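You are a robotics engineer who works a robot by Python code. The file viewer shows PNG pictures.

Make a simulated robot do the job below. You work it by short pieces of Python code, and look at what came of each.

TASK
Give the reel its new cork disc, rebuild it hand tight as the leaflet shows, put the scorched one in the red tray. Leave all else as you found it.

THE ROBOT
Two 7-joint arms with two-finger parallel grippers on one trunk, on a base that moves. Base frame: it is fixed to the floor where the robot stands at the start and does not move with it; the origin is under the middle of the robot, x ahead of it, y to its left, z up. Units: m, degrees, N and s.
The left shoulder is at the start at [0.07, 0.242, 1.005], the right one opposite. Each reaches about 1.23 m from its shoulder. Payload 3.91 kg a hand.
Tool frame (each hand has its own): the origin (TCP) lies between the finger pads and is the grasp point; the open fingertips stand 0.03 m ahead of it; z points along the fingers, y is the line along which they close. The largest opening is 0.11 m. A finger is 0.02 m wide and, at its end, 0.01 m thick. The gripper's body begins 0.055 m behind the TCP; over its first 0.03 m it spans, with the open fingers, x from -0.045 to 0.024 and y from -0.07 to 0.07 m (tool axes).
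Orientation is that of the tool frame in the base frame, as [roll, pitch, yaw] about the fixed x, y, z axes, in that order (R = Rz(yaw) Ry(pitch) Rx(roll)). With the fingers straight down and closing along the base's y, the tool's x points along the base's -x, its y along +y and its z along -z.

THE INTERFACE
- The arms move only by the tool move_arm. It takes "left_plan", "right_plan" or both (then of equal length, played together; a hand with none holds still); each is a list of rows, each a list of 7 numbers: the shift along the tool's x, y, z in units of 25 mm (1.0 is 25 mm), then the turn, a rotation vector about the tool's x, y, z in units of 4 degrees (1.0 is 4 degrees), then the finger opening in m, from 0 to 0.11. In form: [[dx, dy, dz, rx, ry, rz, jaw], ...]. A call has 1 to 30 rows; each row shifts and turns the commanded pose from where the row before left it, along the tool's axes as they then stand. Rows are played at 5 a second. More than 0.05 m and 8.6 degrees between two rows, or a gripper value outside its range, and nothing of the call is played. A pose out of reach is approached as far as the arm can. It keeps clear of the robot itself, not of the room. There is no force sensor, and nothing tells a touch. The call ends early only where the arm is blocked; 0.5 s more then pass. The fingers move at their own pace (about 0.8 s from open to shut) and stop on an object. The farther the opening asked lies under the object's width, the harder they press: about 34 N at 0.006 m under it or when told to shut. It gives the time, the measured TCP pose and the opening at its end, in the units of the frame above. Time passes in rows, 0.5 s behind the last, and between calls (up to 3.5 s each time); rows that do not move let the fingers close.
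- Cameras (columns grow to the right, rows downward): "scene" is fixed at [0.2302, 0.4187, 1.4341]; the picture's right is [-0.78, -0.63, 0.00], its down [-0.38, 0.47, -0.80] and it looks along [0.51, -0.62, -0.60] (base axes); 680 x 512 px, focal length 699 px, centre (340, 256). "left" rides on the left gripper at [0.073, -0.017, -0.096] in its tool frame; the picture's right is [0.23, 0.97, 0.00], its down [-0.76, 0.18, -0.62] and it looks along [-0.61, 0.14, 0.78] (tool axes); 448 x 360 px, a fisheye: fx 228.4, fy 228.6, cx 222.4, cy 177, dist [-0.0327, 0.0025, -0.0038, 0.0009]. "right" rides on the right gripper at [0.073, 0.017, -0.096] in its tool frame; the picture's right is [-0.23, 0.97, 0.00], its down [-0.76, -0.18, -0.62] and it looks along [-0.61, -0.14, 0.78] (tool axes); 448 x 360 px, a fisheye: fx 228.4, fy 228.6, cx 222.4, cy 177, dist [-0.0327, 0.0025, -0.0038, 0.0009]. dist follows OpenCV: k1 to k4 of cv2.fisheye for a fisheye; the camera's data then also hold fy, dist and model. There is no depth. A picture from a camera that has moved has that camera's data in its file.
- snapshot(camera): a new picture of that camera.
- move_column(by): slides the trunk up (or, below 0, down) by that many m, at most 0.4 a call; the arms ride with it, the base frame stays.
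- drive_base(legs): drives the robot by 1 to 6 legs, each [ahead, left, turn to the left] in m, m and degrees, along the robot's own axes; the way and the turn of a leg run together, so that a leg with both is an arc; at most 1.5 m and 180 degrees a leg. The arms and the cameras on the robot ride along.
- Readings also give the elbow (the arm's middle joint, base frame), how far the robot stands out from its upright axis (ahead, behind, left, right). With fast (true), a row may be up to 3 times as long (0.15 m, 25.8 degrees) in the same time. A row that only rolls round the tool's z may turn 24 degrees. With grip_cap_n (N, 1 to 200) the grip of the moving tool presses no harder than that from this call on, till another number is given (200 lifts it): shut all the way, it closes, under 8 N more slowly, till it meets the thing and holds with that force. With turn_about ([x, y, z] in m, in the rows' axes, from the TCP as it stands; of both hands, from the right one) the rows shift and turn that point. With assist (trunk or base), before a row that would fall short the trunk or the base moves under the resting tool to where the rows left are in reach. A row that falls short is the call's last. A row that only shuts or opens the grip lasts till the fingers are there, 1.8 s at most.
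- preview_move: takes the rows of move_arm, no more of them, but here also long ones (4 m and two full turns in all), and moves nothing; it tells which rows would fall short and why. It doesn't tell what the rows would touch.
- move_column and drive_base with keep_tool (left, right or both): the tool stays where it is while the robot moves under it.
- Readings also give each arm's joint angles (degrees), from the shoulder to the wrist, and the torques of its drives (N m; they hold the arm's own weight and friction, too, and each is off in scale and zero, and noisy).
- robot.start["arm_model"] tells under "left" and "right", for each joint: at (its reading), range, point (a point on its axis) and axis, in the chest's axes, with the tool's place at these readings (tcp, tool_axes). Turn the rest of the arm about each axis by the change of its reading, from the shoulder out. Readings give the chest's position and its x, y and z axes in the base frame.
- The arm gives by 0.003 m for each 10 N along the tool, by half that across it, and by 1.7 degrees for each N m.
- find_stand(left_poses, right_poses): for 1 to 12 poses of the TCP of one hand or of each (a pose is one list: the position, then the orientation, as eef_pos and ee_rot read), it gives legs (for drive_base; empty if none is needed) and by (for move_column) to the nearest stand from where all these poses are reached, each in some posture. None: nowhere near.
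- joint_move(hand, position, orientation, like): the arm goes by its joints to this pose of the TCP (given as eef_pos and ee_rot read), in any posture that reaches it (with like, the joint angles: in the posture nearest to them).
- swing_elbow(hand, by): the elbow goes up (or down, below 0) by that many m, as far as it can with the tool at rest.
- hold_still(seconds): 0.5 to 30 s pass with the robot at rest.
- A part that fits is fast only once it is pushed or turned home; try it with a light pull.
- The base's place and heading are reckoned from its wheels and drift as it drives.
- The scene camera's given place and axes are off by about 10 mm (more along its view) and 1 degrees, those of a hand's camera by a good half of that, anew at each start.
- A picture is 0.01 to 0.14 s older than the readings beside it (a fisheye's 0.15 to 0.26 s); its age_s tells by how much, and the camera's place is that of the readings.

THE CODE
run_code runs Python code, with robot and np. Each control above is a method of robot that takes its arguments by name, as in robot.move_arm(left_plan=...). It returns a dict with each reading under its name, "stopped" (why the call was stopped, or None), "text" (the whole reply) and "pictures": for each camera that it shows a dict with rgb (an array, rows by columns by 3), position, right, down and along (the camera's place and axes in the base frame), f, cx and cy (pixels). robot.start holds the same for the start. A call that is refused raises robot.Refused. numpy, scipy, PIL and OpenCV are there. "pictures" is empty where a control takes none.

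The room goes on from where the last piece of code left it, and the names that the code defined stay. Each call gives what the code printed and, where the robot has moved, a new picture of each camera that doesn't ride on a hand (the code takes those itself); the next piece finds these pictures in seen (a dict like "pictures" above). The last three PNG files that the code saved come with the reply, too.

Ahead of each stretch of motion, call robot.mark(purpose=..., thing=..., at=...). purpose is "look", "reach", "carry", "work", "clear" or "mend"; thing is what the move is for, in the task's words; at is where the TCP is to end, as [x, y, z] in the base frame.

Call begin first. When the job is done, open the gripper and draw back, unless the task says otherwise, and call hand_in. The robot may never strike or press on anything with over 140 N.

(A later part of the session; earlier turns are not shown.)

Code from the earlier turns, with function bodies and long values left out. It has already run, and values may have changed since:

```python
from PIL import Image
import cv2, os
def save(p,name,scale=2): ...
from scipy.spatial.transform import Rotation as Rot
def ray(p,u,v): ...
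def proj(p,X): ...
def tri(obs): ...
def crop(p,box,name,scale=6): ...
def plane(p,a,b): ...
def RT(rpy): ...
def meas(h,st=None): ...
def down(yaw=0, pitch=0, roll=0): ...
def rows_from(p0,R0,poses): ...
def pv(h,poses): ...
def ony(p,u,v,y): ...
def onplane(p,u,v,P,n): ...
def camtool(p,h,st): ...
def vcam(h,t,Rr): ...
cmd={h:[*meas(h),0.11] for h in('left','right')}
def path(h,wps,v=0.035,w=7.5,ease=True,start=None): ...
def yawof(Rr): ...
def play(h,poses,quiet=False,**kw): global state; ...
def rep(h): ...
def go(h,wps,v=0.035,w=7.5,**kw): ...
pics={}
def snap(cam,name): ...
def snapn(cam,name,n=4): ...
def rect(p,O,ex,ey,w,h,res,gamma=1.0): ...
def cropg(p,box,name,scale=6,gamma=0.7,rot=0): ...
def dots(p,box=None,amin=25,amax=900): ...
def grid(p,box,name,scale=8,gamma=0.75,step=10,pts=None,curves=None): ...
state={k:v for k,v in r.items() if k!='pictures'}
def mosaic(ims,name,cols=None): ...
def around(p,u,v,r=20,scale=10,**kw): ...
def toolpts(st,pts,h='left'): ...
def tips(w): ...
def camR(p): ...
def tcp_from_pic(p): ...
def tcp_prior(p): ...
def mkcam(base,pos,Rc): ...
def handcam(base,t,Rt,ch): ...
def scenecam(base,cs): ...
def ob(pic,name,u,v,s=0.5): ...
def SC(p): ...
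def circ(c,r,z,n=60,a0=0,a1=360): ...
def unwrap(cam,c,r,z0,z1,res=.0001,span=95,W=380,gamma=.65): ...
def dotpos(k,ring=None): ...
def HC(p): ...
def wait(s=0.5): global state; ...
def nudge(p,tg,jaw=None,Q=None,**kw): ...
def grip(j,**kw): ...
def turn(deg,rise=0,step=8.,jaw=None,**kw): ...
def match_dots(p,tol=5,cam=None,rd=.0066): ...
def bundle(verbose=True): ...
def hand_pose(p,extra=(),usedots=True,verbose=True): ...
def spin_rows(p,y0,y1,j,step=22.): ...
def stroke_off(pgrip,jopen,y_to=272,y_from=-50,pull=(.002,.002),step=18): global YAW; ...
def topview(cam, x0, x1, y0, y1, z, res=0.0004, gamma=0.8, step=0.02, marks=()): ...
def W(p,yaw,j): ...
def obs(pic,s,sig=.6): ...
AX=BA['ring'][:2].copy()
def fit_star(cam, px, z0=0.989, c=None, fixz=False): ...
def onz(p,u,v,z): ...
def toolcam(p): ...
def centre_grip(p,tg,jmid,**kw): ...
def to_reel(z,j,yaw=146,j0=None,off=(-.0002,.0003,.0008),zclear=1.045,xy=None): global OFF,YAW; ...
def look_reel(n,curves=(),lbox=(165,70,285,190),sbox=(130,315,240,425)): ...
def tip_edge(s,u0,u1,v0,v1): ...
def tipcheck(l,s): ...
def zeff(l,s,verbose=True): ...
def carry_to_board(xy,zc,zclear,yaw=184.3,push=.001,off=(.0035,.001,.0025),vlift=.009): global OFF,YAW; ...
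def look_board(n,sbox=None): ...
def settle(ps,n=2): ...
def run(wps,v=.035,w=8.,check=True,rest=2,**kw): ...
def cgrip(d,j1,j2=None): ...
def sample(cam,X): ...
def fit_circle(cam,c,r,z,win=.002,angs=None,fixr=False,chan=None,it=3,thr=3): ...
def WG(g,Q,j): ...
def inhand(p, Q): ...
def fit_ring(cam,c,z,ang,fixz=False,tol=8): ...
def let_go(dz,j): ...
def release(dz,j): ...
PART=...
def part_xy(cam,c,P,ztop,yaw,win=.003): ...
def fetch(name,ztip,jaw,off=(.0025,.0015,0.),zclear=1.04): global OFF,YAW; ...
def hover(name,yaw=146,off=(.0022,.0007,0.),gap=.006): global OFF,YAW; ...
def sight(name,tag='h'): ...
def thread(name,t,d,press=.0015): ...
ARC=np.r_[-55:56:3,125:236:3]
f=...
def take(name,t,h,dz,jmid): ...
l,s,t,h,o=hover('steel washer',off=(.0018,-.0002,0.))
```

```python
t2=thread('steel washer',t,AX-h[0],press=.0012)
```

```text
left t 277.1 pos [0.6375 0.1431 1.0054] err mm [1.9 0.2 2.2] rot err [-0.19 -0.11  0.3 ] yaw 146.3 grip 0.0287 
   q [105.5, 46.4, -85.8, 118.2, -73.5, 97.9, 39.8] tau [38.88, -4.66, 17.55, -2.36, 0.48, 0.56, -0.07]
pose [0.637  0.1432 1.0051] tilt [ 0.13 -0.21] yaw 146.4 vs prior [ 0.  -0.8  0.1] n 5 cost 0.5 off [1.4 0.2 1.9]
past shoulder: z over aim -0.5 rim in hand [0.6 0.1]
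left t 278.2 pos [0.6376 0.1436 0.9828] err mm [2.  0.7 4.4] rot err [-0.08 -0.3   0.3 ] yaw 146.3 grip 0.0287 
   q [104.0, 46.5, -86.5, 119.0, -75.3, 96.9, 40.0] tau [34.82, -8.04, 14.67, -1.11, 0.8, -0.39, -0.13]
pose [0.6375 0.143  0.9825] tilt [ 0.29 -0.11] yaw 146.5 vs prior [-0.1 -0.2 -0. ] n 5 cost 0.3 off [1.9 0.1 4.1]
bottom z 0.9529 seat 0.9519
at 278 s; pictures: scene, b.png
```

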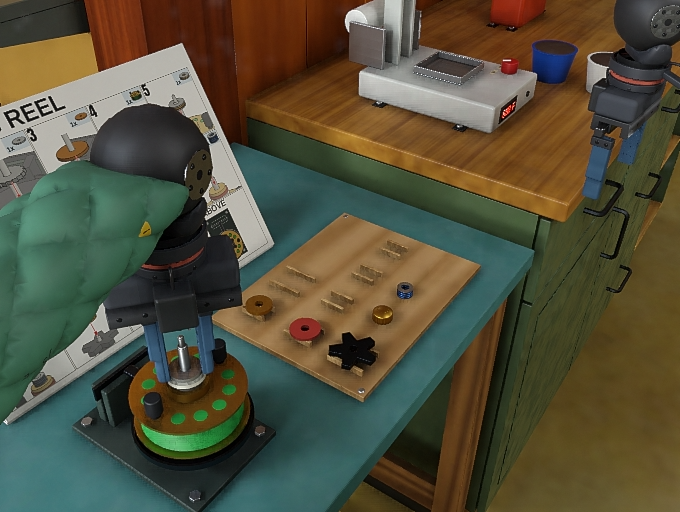

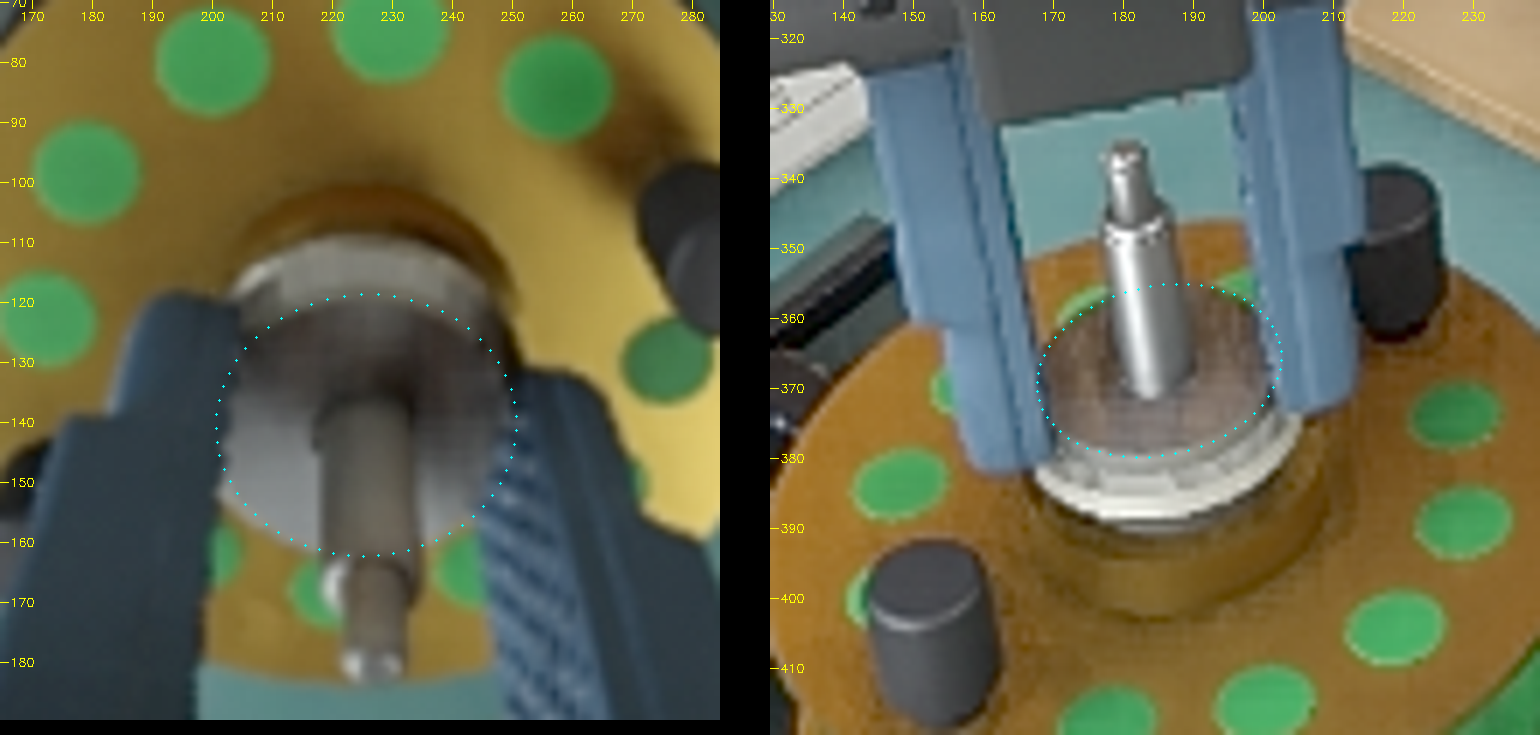

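```python
c=cmd['left'][0]+[0,0,.0022]
play('left',[(c,cmd['left'][1],0.),(c,cmd['left'][1],.046)],quiet=True)
l,t,h,o=fetch('red washer',.8552,.051,off=(.0018,.0005,.0005))
s=snapn('scene','sx',3)
mosaic([grid(l,(160,80,290,190),None,5,.8,curves=[proj(HC(l),circ(h[0],h[1],.8588)),proj(HC(l),circ(o[0],o[1],.8588))]),grid(s,(150,325,220,400),None,7,.6)],'a.png')
print('hole world now',h[0].round(4),'before',PART['red washer']['xy'].round(4),tipcheck(l,s))
```

```text
left t 282.1 pos [ 0.6582 -0.0481  0.8851] err mm [-0.5  0.9  0.4] rot err [ 0.02 -0.2   0.2 ] yaw -175.5 grip 0.0511 
   q [101.3, 26.0, -94.6, 110.8, -80.8, 86.5, 88.6] tau [46.75, -1.86, 20.01, -1.15, 0.49, 0.0, -0.13]
pose [ 0.6589 -0.0484  0.8854] tilt [0.15 0.  ] yaw -175.5 vs prior [0. 0. 0.] n 0 cost 0.0 off [0.2 0.6 0.7]
hole-TCP [-0.4 -0. ] r 0.0053 rim-TCP [-0.  0.] tip z 0.8554
hole world now [ 0.6585 -0.0484] before [ 0.6605 -0.0485] [0.28, -0.26]
at 282 s; pictures: scene, a.png
```

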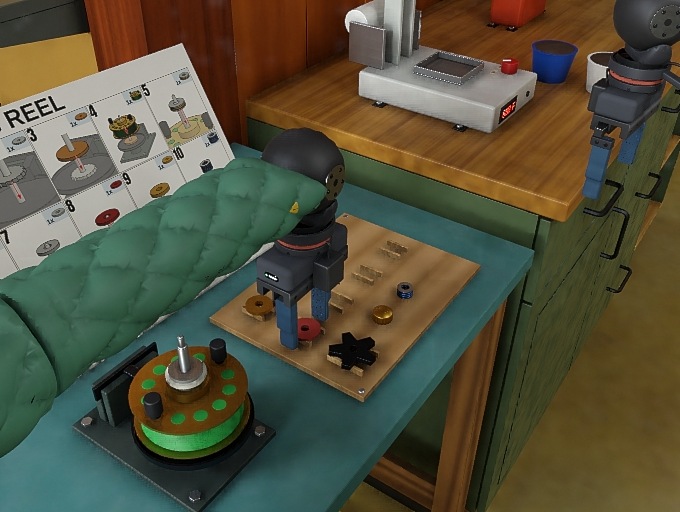

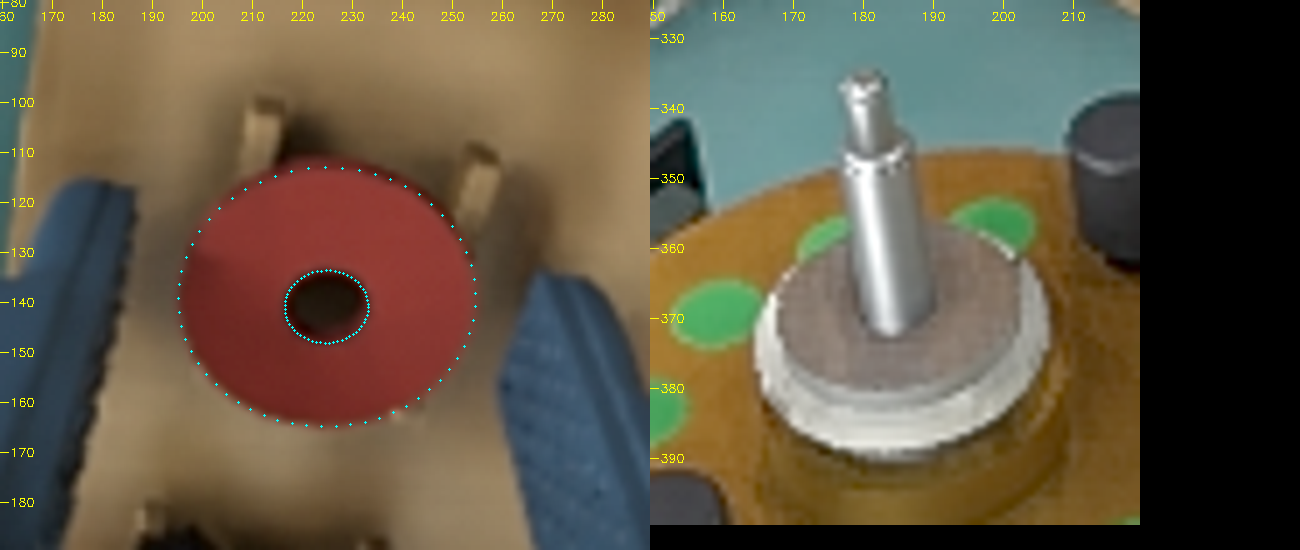

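```python
AM=robot.start['arm_model']['left']
def fk(st):
    q=np.radians(np.array(st['left_joint angles'])-AM['at']);Rc=np.array(st['chest axes']).T;pc=np.array(st['chest position'])
    Rr=np.eye(3);tt=np.zeros(3);pts=[]
    for i in range(7):
        p=np.array(AM['point'][i]);pts.append(Rr@p+tt);Ri=Rot.from_rotvec(np.array(AM['axis'][i])*q[i]).as_matrix()
        tt=tt+Rr@(p-Ri@p);Rr=Rr@Ri
    pts.append(Rr@AM['tcp']+tt);return np.array(pts)@Rc.T+pc
def segd(X,a,b):
    u=np.clip((X-a)@(b-a)/((b-a)@(b-a)),0,1);return np.linalg.norm(a+u*(b-a)-X),u
TIPP=np.r_[AX,.9955]
for n in('l25','l35','l39','l47','l66','lf_white washer','lf_steel washer','lf_red washer'):
    st=pics[n]['st'];F=fk(st);print(n,st['left_elbow'],F[4].round(3),F[5].round(3),np.round(segd(TIPP,F[4],F[5]),3),np.round(segd(TIPP,F[3],F[4]),3))
F=fk(state);sc=SC(s);a=s['rgb'].copy()
for u in np.linspace(-.3,1,14):
    X=F[4]+u*(F[5]-F[4]);q=proj(sc,X);dep=(X-sc['position'])@sc['along'];cv2.circle(a,tuple(int(v) for v in q),int(.05*699/dep),(255,0,255),1)
Image.fromarray(a).resize((1360,1024)).save('a.png')
```

```text
l25 [0.5481, 0.4337, 1.1713] [0.583 0.279 1.149] [ 0.583 -0.053  1.077] [0.133 0.486] [0.212 1.   ]
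l35 [0.5586, 0.427, 1.1442] [0.636 0.282 1.129] [ 0.723 -0.042  1.082] [0.119 0.449] [0.193 1.   ]
l39 [0.556, 0.4365, 1.1566] [0.609 0.284 1.137] [ 0.652 -0.048  1.081] [0.116 0.487] [0.202 1.   ]
l47 [0.5909, 0.2372, 1.1565] [0.641 0.078 1.139] [ 0.67  -0.255  1.08 ] [0.158 0.   ] [0.151 0.71 ]
l66 [0.5966, 0.304, 1.1215] [0.612 0.141 1.104] [ 0.566 -0.192  1.055] [0.111 0.029] [0.111 1.   ]
lf_white washer [0.6011, 0.2428, 1.1187] [0.647 0.082 1.113] [ 0.667 -0.255  1.084] [0.133 0.   ] [0.12  0.656]
lf_steel washer [0.5855, 0.374, 1.1123] [0.632 0.221 1.107] [ 0.657 -0.117  1.082] [0.106 0.254] [0.136 1.   ]
lf_red washer [0.5614, 0.4468, 1.1027] [0.616 0.291 1.1  ] [ 0.65  -0.046  1.081] [0.096 0.457] [0.183 1.   ]
at 282 s; pictures: a.png
```

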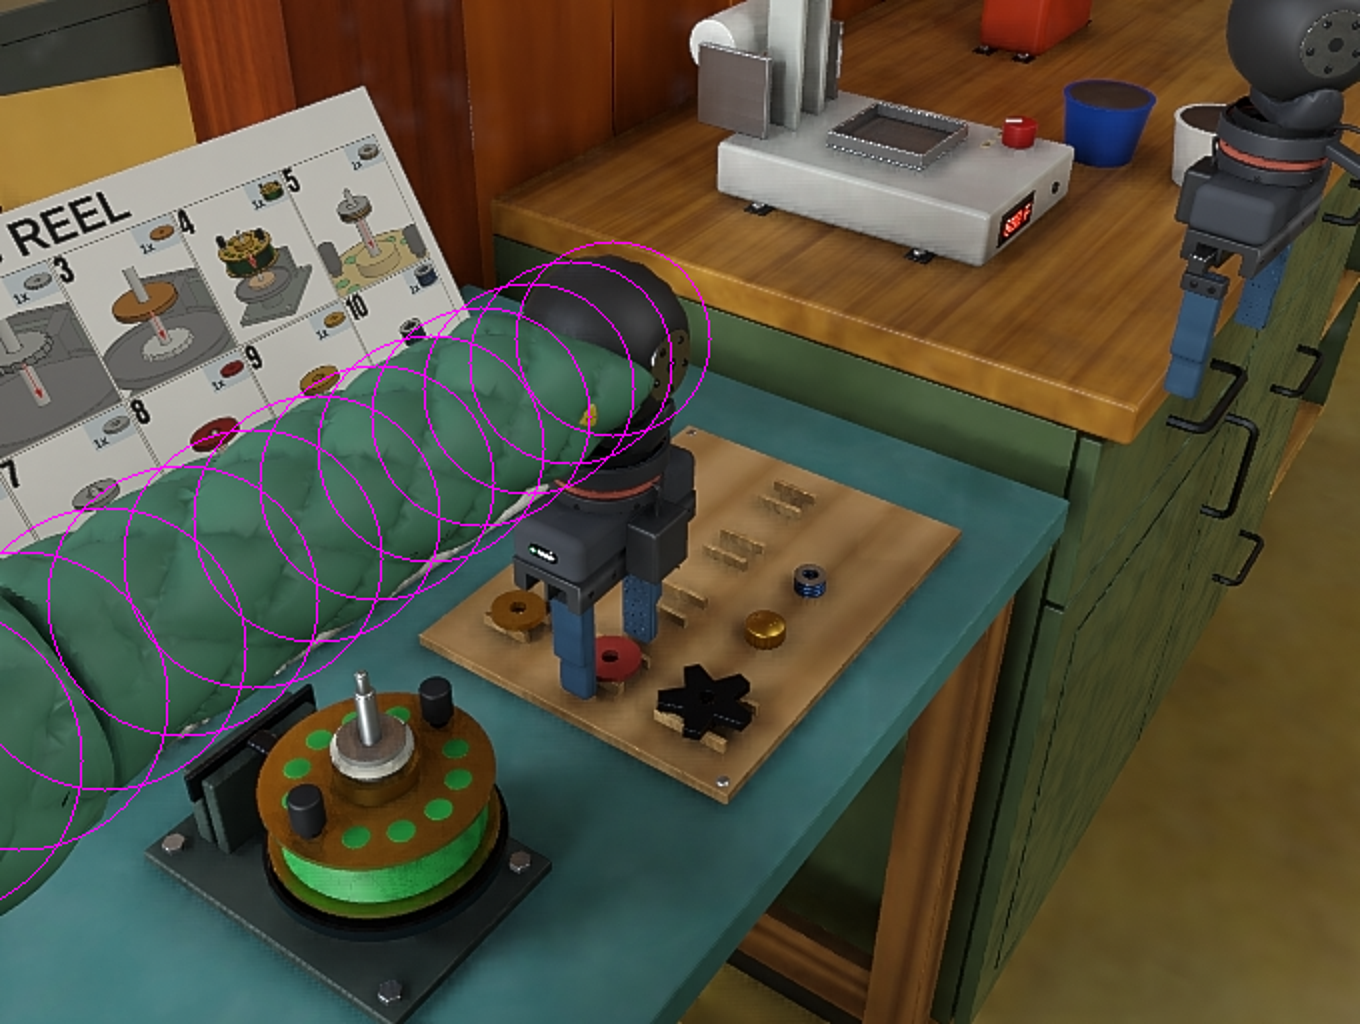

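```python
take('red washer',t,(t[:2],),-.0004,.046)
l,s,t,h,o=hover('red washer',off=(.0015,-.0002,.0015))
```

```text
left t 283.6 pos [ 0.6592 -0.0488  0.8857] err mm [0.5 0.2 1.4] rot err [-0.09 -0.11  0.1 ] yaw -175.6 grip 0.0349 
   q [101.2, 26.0, -94.6, 110.7, -80.8, 86.5, 88.4] tau [45.44, -0.55, 18.55, -0.66, 0.54, 0.53, -0.02]
pose [ 0.6588 -0.0489  0.8853] tilt [ 0.04 -0.04] yaw -175.6 vs prior [0. 0. 0.] n 0 cost 0.0 off [0.1 0.1 1. ]
dz by pose 0.0305 by size 0.0344 in hand hole [1.5 0.3] 0.0054 rim [1.7 0.3]
left t 286.7 pos [0.6381 0.1448 1.032 ] err mm [ 1.4  2.3 -0.5] rot err [-0.06 -0.08  0.2 ] yaw 146.2 grip 0.0345 
   q [107.0, 45.8, -84.7, 116.7, -71.7, 99.7, 39.1] tau [40.07, -7.34, 18.01, -3.91, 0.44, -0.02, -0.01]
pose [0.6394 0.1442 1.0319] tilt [ 0.11 -0.06] yaw 146.2 vs prior [ 0.9 -0.6 -0.9] n 6 cost 2.0 off [ 2.7  1.8 -0.5]
ring [0.6363 0.1431 0.9307 2.1777] 7 | hole-AX [2.5 1.3] 0.005 rim-AX [1.2 2. ] grip-AX [1.2 2. ] scene-AX [ 4.5 -0.2] bottom z 0.9995
at 287 s; pictures: scene, b.png
```

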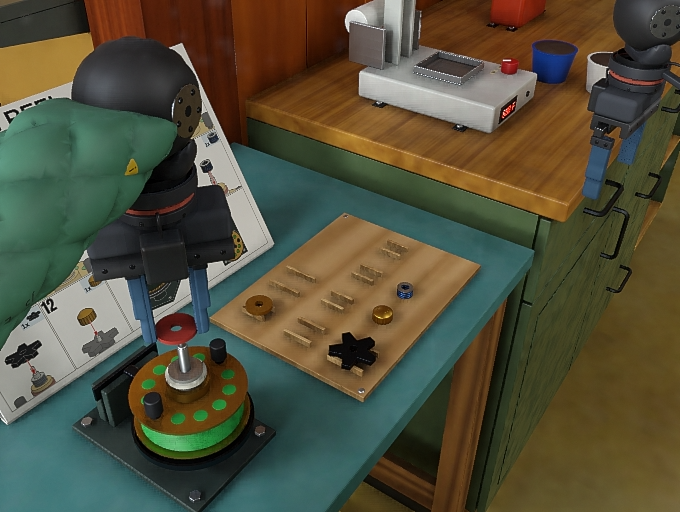

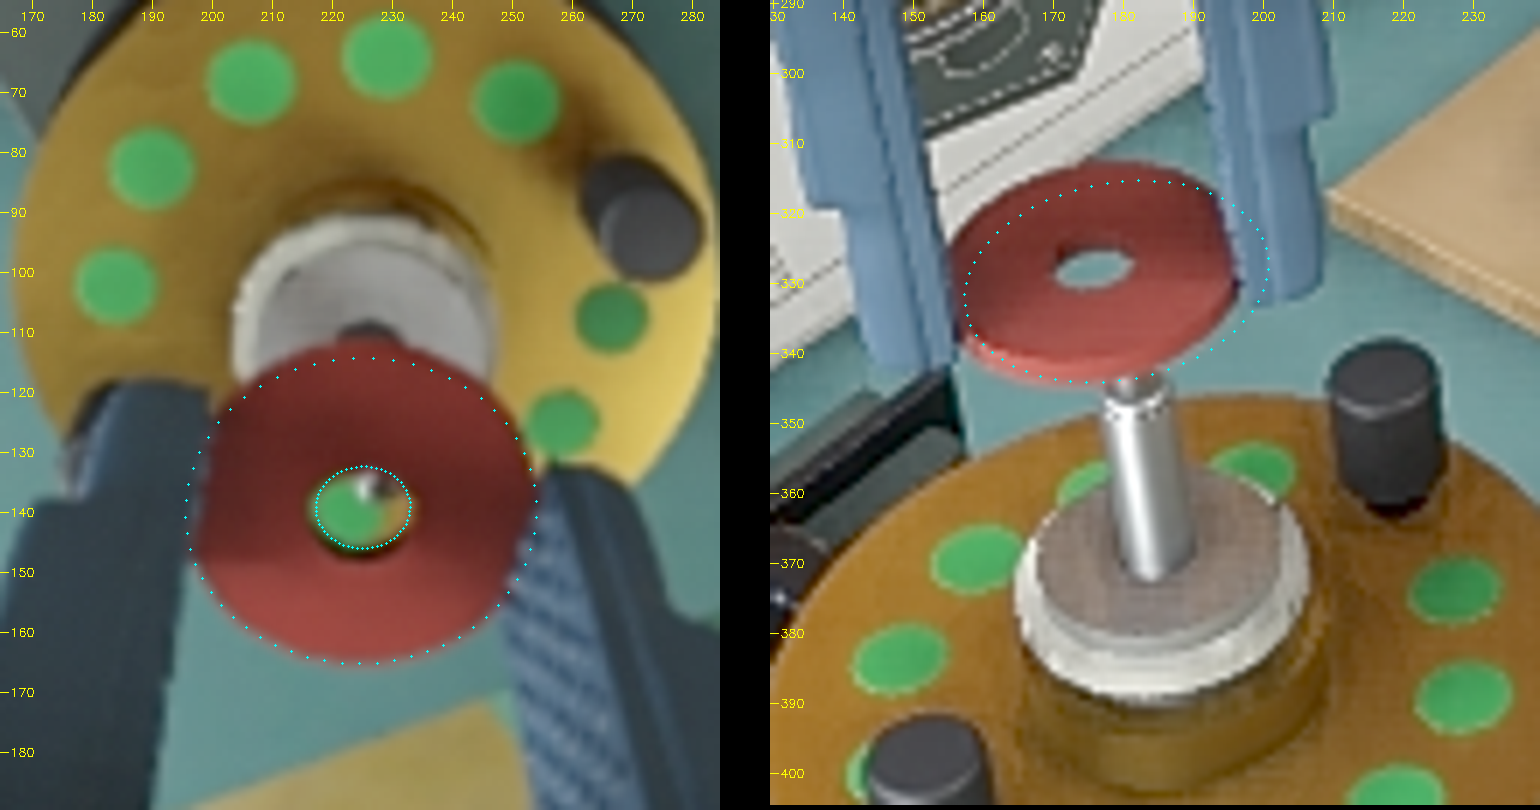

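```python
P=PART['red washer'];P['dz']=.0305
lg=pics['lg_red washer'];ic=inhand(l,down(0))
def disc_curves(cam,c,zb,P): return [proj(cam,circ(c,P['r'],zb+P['h'],70)),proj(cam,circ(c,P['r'],zb,35)),proj(cam,circ(c,.0052,zb+P['h'],24)),proj(cam,circ(c,.0052,zb,12))]
ims=[grid(p,(190,105,260,175),None,8,.6,curves=disc_curves(inhand(p,down(0)),[0,0],-.0305,P)) for p in(l39 if 'l39' in globals() else pics['l39'],lg,l)]
ims.append(grid(s,(142,298,212,368),None,8,.6,curves=disc_curves(SC(s),t[:2],t[2]-.0305,P)))
ims.append(grid(pics['s38'],(148,335,218,405),None,8,.6,curves=disc_curves(SC(s),AX,.956,P)))
ims.append(grid(pics['l38'],(190,105,260,175),None,8,.6,curves=disc_curves(HC(pics['l38']),AX,.956,P)))
mosaic(ims,'a.png',3)
```

```text
at 287 s; pictures: a.png
```

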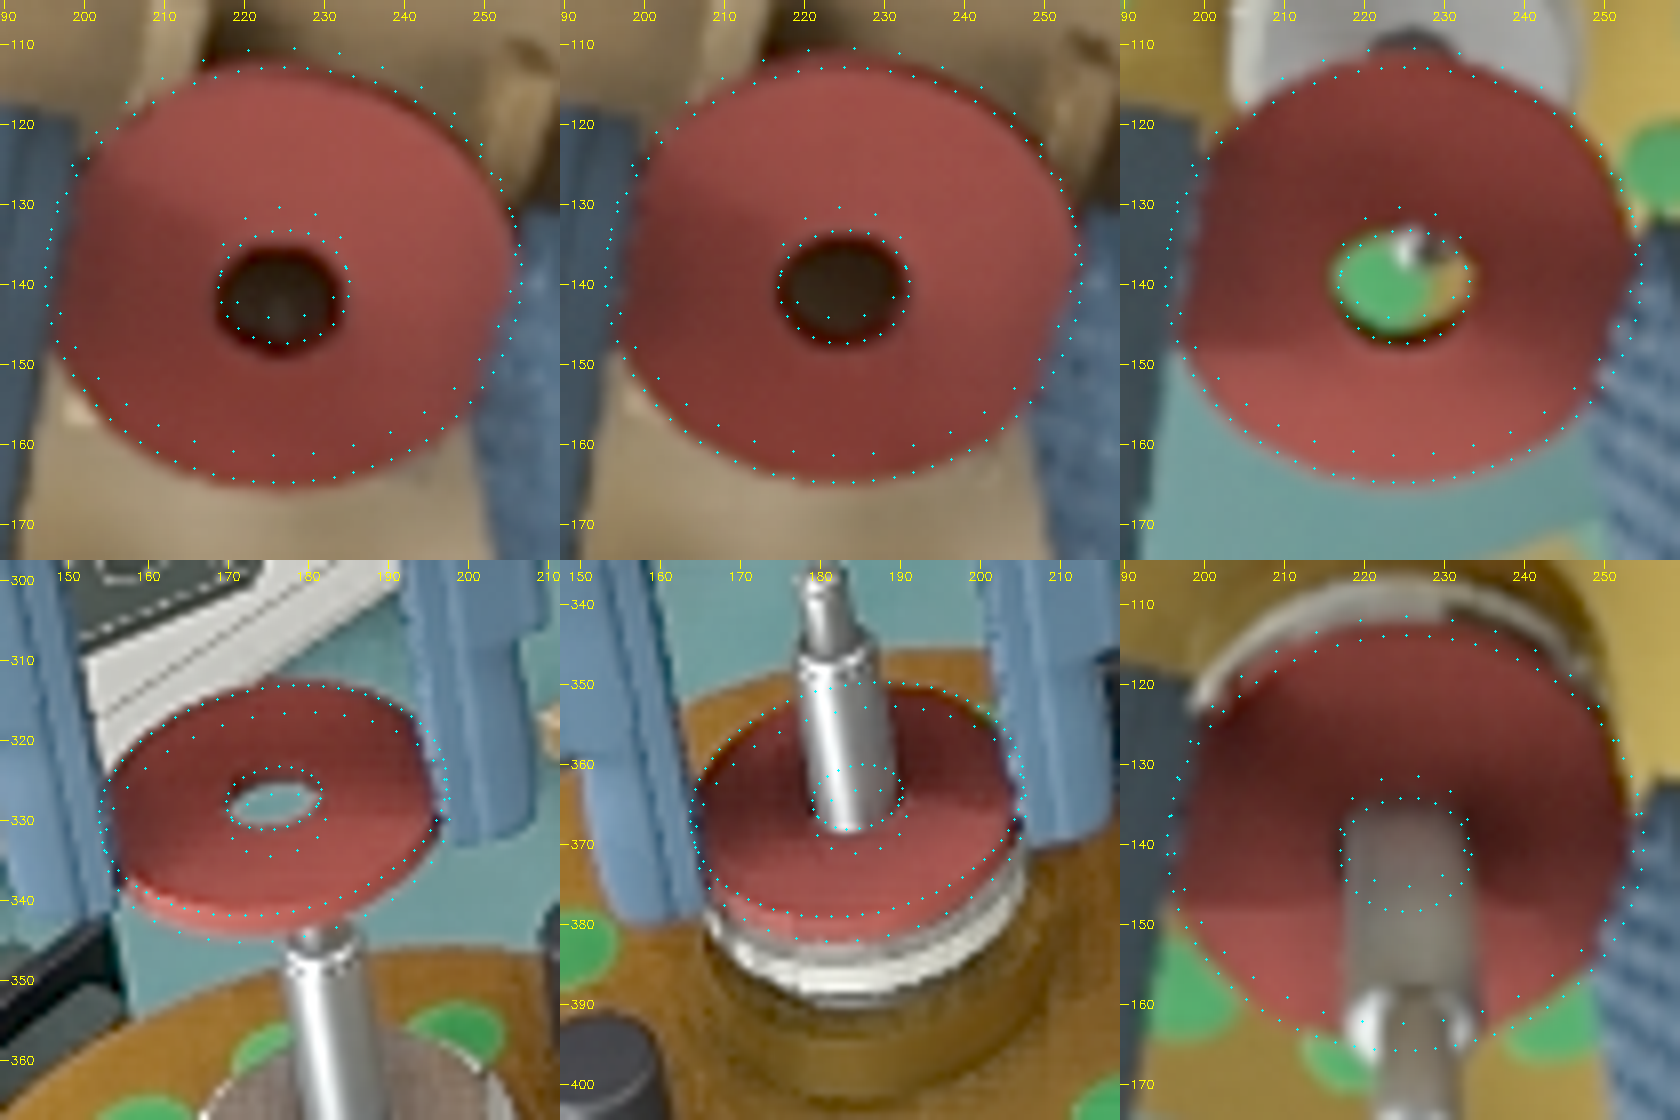

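```python
P['ih']=np.array([.0003,0.])
t2=thread('red washer',t,np.array([-.0023,-.0014]),press=.0012)
```

```text
left t 288.4 pos [0.6353 0.1398 1.0145] err mm [ 0.9 -1.3  7.5] rot err [ 0.19 -0.25  0.1 ] yaw 146.1 grip 0.0343 
   q [105.8, 45.9, -85.2, 117.9, -73.1, 98.7, 39.8] tau [30.46, -7.61, 10.75, -1.29, 0.49, -0.29, -0.08]
pose [0.6355 0.1406 1.0143] tilt [0.28 0.11] yaw 146.3 vs prior [0.1 0.3 0.2] n 5 cost 0.3 off [ 1.1 -0.5  7.2]
past shoulder: z over aim 7.8 rim in hand [-0.2 -0.1]
pose [0.6355 0.1406 1.0143] tilt [0.28 0.11] yaw 146.3 vs prior [0.1 0.3 0.2] n 5 cost 0.3 off [ 1.1 -0.5  7.3]
bottom z 0.9838 seat 0.956
at 288 s; pictures: scene, b.png
```

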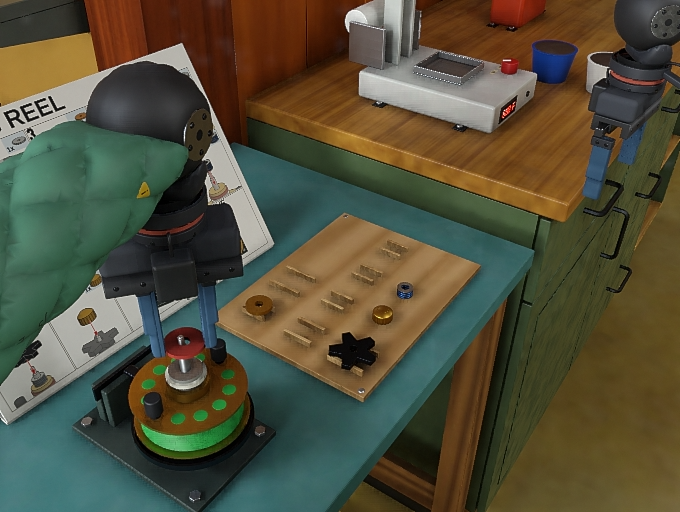

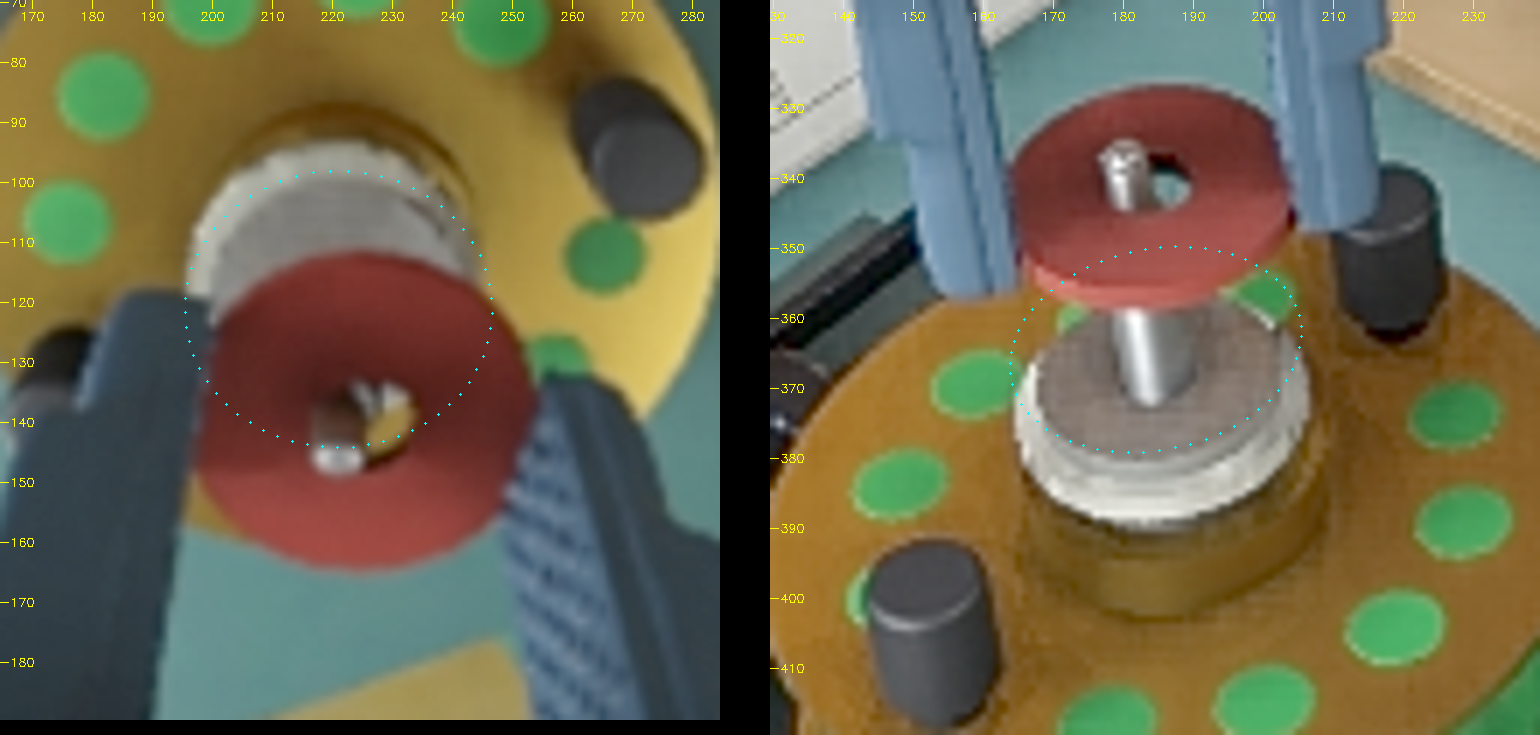

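```python
robot.mark(purpose='mend',thing='red washer',at=[*AX,1.017])
c=cmd['left'][0];Q=cmd['left'][1];print(c)
c2=c+[.0012,.002,.0098]
play('left',[(c+[0,0,.007],Q,0.),(c2,Q,0.),(c2,Q,0.),(c2,Q,0.)])
l=snapn('left','lm',3);s=snapn('scene','sm',3);t,Rt=hand_pose(l)
mosaic([grid(l,(190,105,260,175),None,9,.6,curves=disc_curves(HC(l),t[:2],t[2]-.0305,P)),grid(s,(146,305,216,375),None,9,.6,curves=disc_curves(SC(s),AX,t[2]-.0305,P))],'a.png')
```

```text
[0.63439916 0.14105279 1.00703949]
left t 289.3 pos [0.6368 0.1442 1.018 ] err mm [1.2 1.1 1.2] rot err [-0.06 -0.08  0.2 ] yaw 146.2 grip 0.0343 
   q [105.9, 46.1, -84.9, 117.6, -72.7, 99.1, 39.6] tau [38.99, -6.88, 18.14, -3.38, 0.39, -0.07, -0.09]
pose [0.6369 0.1432 1.0177] tilt [ 0.1  -0.08] yaw 146.2 vs prior [ 0.1 -0.3 -0.1] n 5 cost 0.3 off [1.3 0.1 0.9]
at 289 s; pictures: scene, a.png
```

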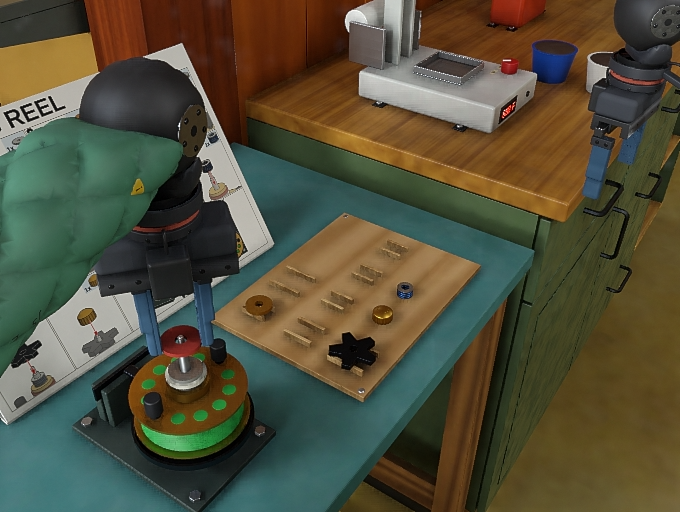

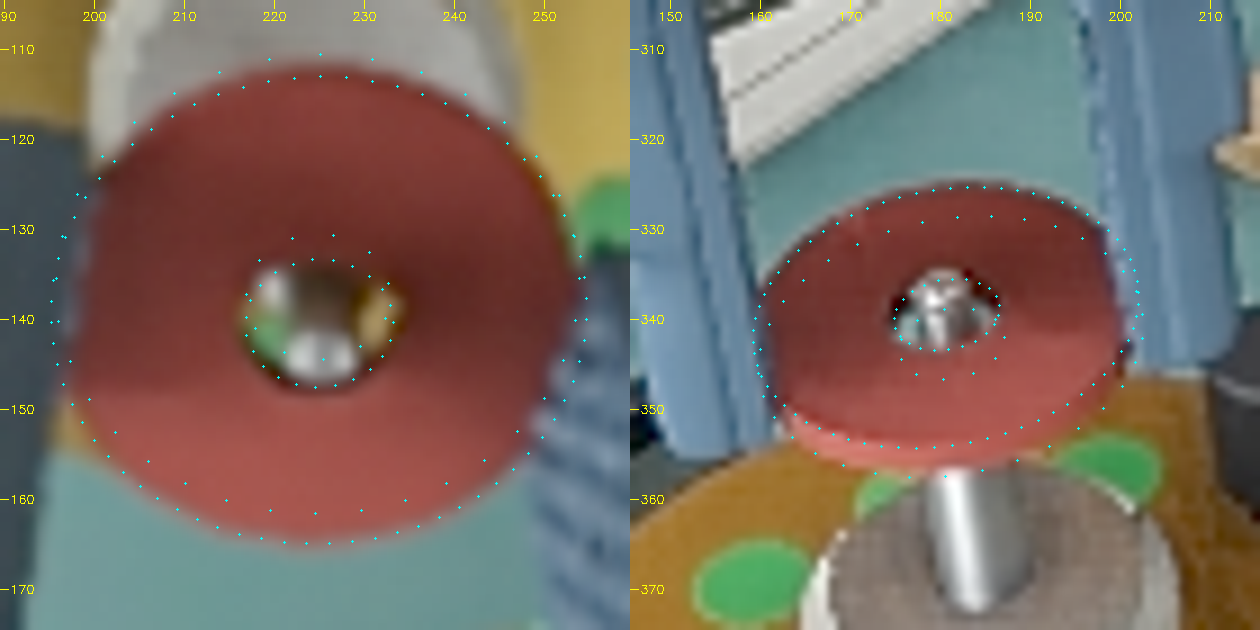

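```python
robot.mark(purpose='carry',thing='red washer',at=[*AX,.9865])
t2=thread('red washer',t,np.array([.0001,-.0002]),press=.0012)
```

```text
left t 290.4 pos [0.6365 0.1444 1.0063] err mm [0.8 1.5 0.7] rot err [-0.08  0.06  0.2 ] yaw 146.2 grip 0.0343 
   q [105.2, 46.2, -85.2, 118.0, -73.5, 98.5, 39.6] tau [39.17, -6.67, 17.75, -3.79, 0.21, -0.16, -0.07]
pose [0.6375 0.1434 1.0072] tilt [ 0.01 -0.12] yaw 146.2 vs prior [ 0.5 -0.8  0.4] n 5 cost 1.0 off [1.8 0.5 1.6]
past shoulder: z over aim 0.7 rim in hand [0.5 0.1]
left t 291.5 pos [0.6374 0.1432 0.9859] err mm [1.7 0.3 2.2] rot err [-0.08  0.06  0.2 ] yaw 146.2 grip 0.0343 
   q [104.1, 46.6, -86.6, 119.0, -75.1, 96.9, 39.8] tau [38.86, -5.43, 18.18, -2.24, 0.34, -0.08, -0.14]
pose [0.637  0.1427 0.9856] tilt [-0.02 -0.08] yaw 146.1 vs prior [-0.2 -1.1  0.1] n 4 cost 1.0 off [ 1.3 -0.1  1.9]
bottom z 0.9551 seat 0.956
at 292 s; pictures: scene, b.png
```

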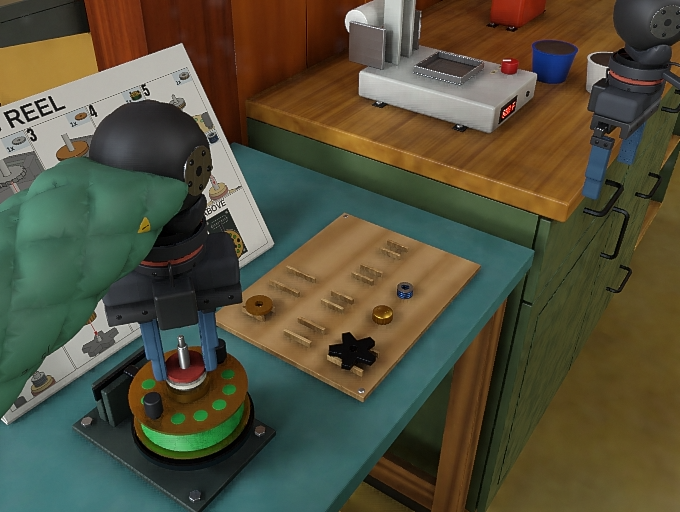

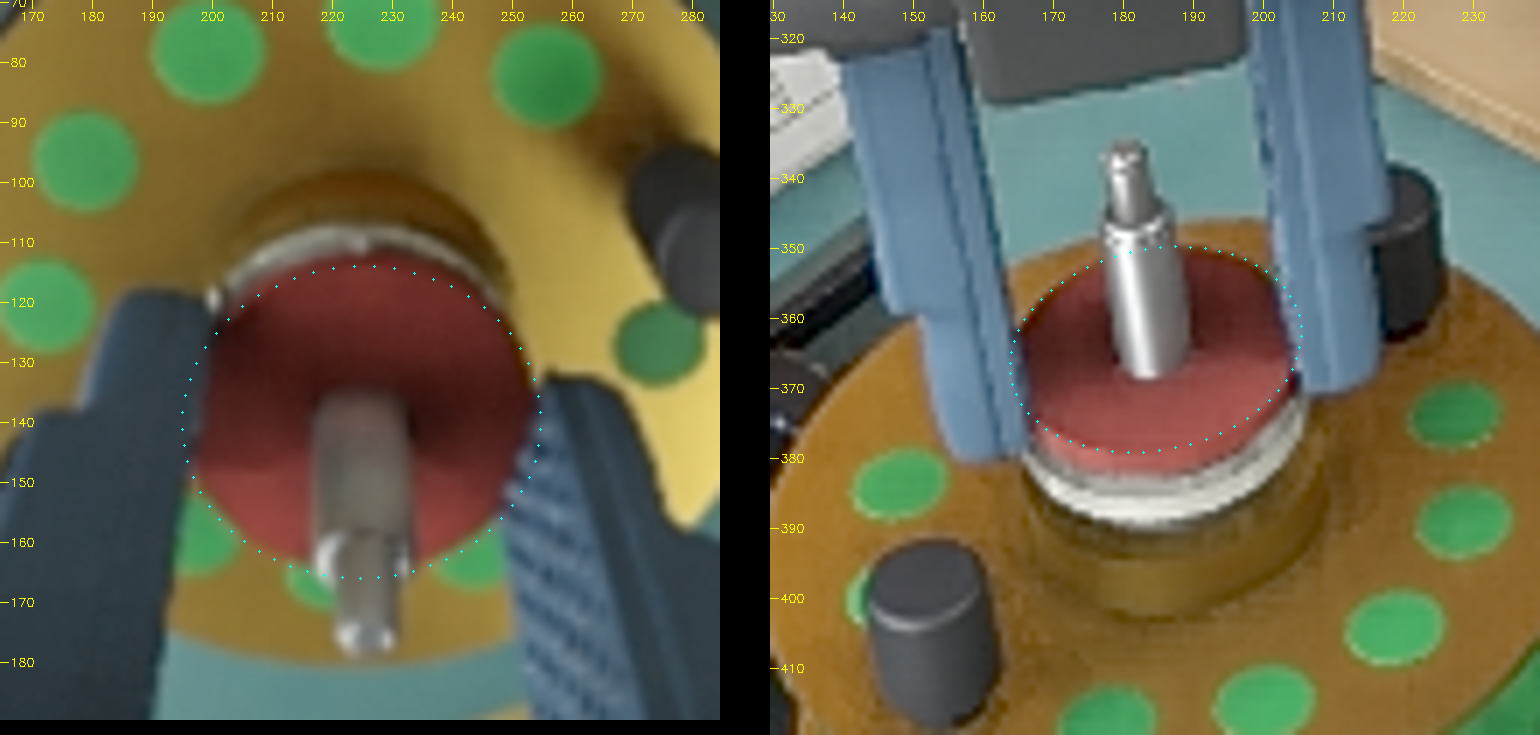

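```python
let_go(.0005,.051)
l,t,h,o=fetch('gold washer',.856,.047,off=(.0015,.0003,.0005))
s=snapn('scene','sx',3);P=PART['gold washer']
mosaic([grid(l,(160,80,290,190),None,5,.8,curves=disc_curves(HC(l),h[0],.8548,P)),grid(s,(150,325,220,400),None,7,.6)],'a.png')
print('hole world now',h[0].round(4),'before',P['xy'].round(4),tipcheck(l,s),fit_circle(HC(l),h[0],.017,.8593,angs=ARC),segd(TIPP,*fk(state)[4:6]))
```

```text
left t 295.4 pos [ 0.7326 -0.0457  0.8859] err mm [2.9 0.5 0.4] rot err [-0.11  0.09  0.1 ] yaw -175.6 grip 0.0472 
   q [100.2, 24.5, -94.5, 101.2, -81.1, 87.7, 80.6] tau [49.26, -1.6, 20.49, -0.77, 0.39, -0.04, -0.07]
pose [ 0.7324 -0.0463  0.8855] tilt [-0.06 -0.09] yaw -175.6 vs prior [0. 0. 0.] n 0 cost 0.0 off [ 2.7 -0.1 -0. ]
hole-TCP [-0.2  0.3] r 0.0052 rim-TCP [-0.3  0.3] tip z 0.8555
hole world now [ 0.7323 -0.046 ] before [ 0.7312 -0.0459] [0.78, 0.23] (array([ 0.7322838 , -0.04596288]), np.float64(0.01716402034366731), 74, 0.1008522775925065) (np.float64(0.10322359513387713), np.float64(0.41425574002441135))
at 295 s; pictures: scene, a.png
```

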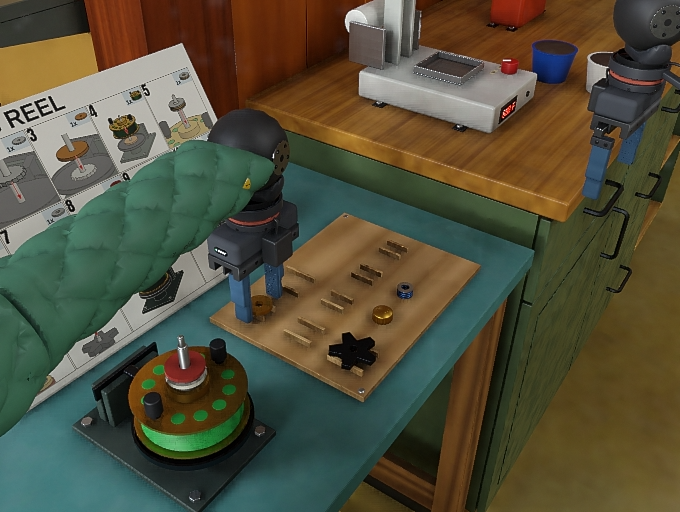

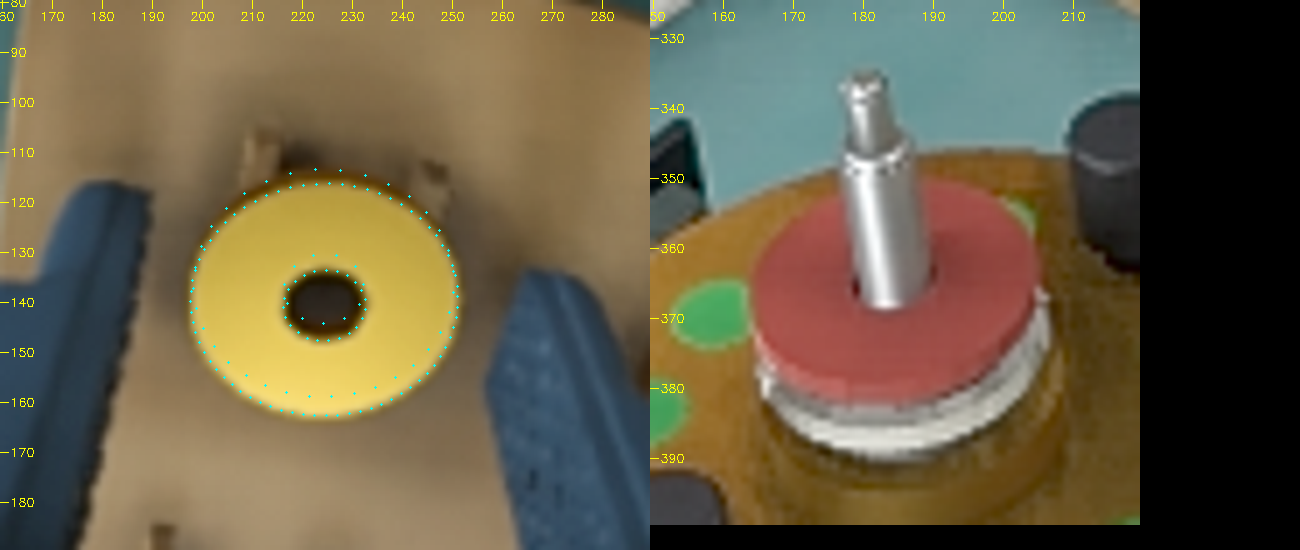

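```python
def take(name,t,h,dz,jmid):
    P=PART[name]
    cgrip(np.r_[h[0]-t[:2],dz],jmid,jmid)
    l=snapn('left','lg_'+name,3);t,Rt=hand_pose(l,usedots=False)
    d1=t[2]-P['sup'];ic=inhand(l,down(0))
    f=fit_circle(ic,[0,0],P['r'],P['h']-d1,win=.003,angs=ARC);D=ic['position'][2]-(P['h']-d1);d2=d1+D*(P['rref']/f[1]-1)
    P['dz']=(2*d1+d2)/3 if abs(d1-d2)<.002 else d1
    hh,o=part_xy(ic,[0,0],P,P['h']-P['dz'],0);P['ih']=hh[0]
    print('dz by pose',round(d1,4),'by size',round(d2,4),'in hand hole',(hh[0]*1e3).round(1),round(hh[1],4),'rim',(o[0]*1e3).round(1))
    return l
take('gold washer',t,h,.0002,.042)
l,s,t,h,o=hover('gold washer',off=(.0016,.0002,.0012))
```

```text
left t 297.1 pos [ 0.7311 -0.0462  0.8868] err mm [ 1.5 -0.3  1.1] rot err [-0.21  0.08  0.1 ] yaw -175.6 grip 0.0308 
   q [100.2, 24.7, -94.4, 101.4, -81.1, 87.6, 80.6] tau [49.43, -2.48, 20.65, -1.36, 0.47, 0.03, -0.08]
pose [ 0.7318 -0.0451  0.8866] tilt [-0.06 -0.17] yaw -175.6 vs prior [0. 0. 0.] n 0 cost 0.0 off [2.3 0.8 0.9]
dz by pose 0.0318 by size 0.0311 in hand hole [-0.1  0.1] 0.0053 rim [-0.1  0.2]
left t 300.2 pos [0.6359 0.1451 1.0343] err mm [0.8 2.3 2.4] rot err [ 0.19 -0.25  0.4 ] yaw 146.4 grip 0.0308 
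   q [106.9, 45.9, -84.2, 117.0, -71.7, 100.2, 39.5] tau [39.68, -7.62, 17.81, -3.75, 0.46, -0.15, -0.03]
pose [0.6368 0.145  1.0331] tilt [0.34 0.11] yaw 146.3 vs prior [ 1.1 -0.4 -0.3] n 7 cost 3.6 off [1.6 2.2 1.2]
ring [0.6364 0.1431 0.9307 2.178 ] 6 | hole-AX [0.4 2. ] 0.0054 rim-AX [0.7 1.8] grip-AX [0. 2.] scene-AX [1.6 1.7] bottom z 1.0015
at 300 s; pictures: scene, b.png
```

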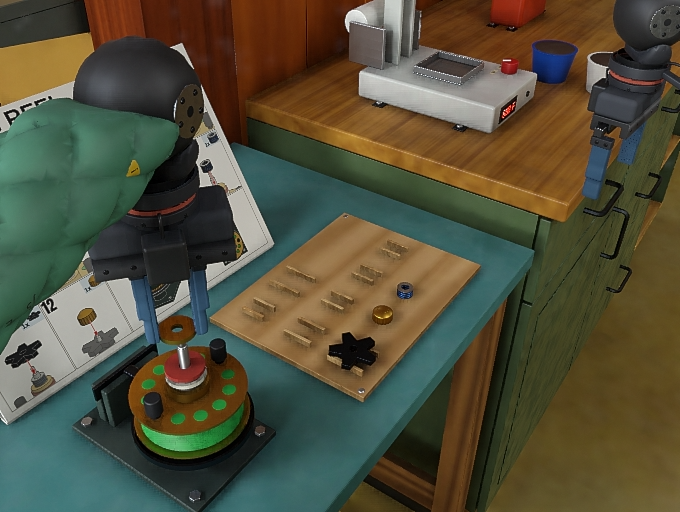

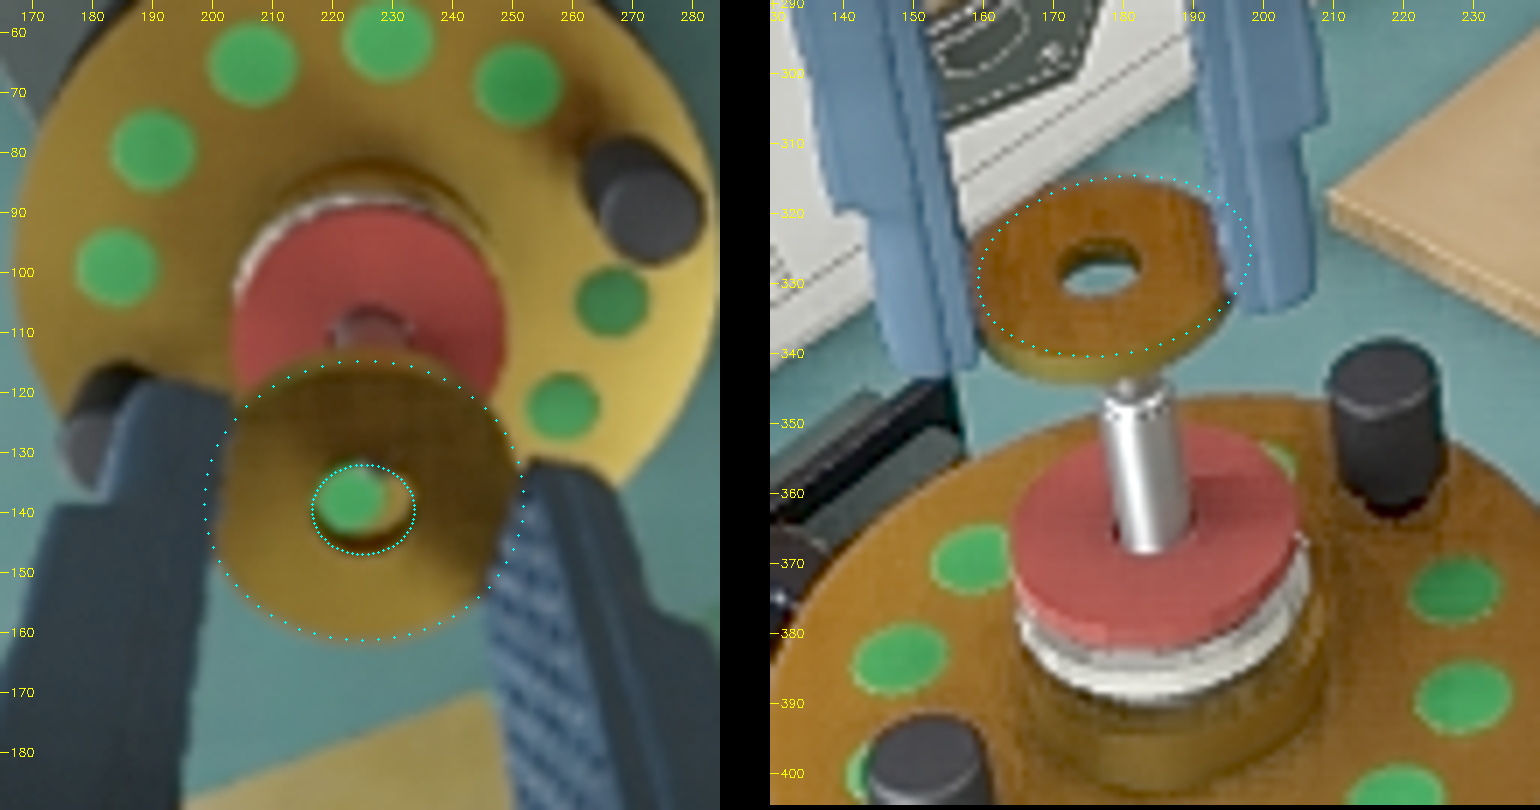

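```python
P=PART['gold washer'];c=cmd['left'][0];Q=cmd['left'][1]
run([(c+[0,-.0008,-.003],Q,0.),(np.r_[c[0],c[1]-.0006,.9875+P['dz']-.0012],Q,0.)],v=.005,rest=2,check=False)
l,s,t,h,o=sight('gold washer','h2')
```

```text
left t 301.5 pos [0.637  0.1417 1.0177] err mm [ 1.9 -0.5 -0.2] rot err [ 0.11 -0.19  0.4 ] yaw 146.4 grip 0.0308 
   q [106.2, 45.9, -85.2, 117.7, -72.8, 98.9, 39.9] tau [39.77, -7.17, 18.2, -3.17, 0.4, -0.05, -0.06]
pose [0.6373 0.1426 1.0191] tilt [0.24 0.09] yaw 146.4 vs prior [0.3 0.4 0.7] n 5 cost 0.9 off [2.2 0.3 1.3]
ring [0.6364 0.1431 0.9307 2.1779] 6 | hole-AX [ 0.5 -0.7] 0.0041 rim-AX [ 1.2 -0.1] grip-AX [ 0.6 -0.5] scene-AX [ 1.1 -1.2] bottom z 0.9876
at 302 s; pictures: scene, b.png
```

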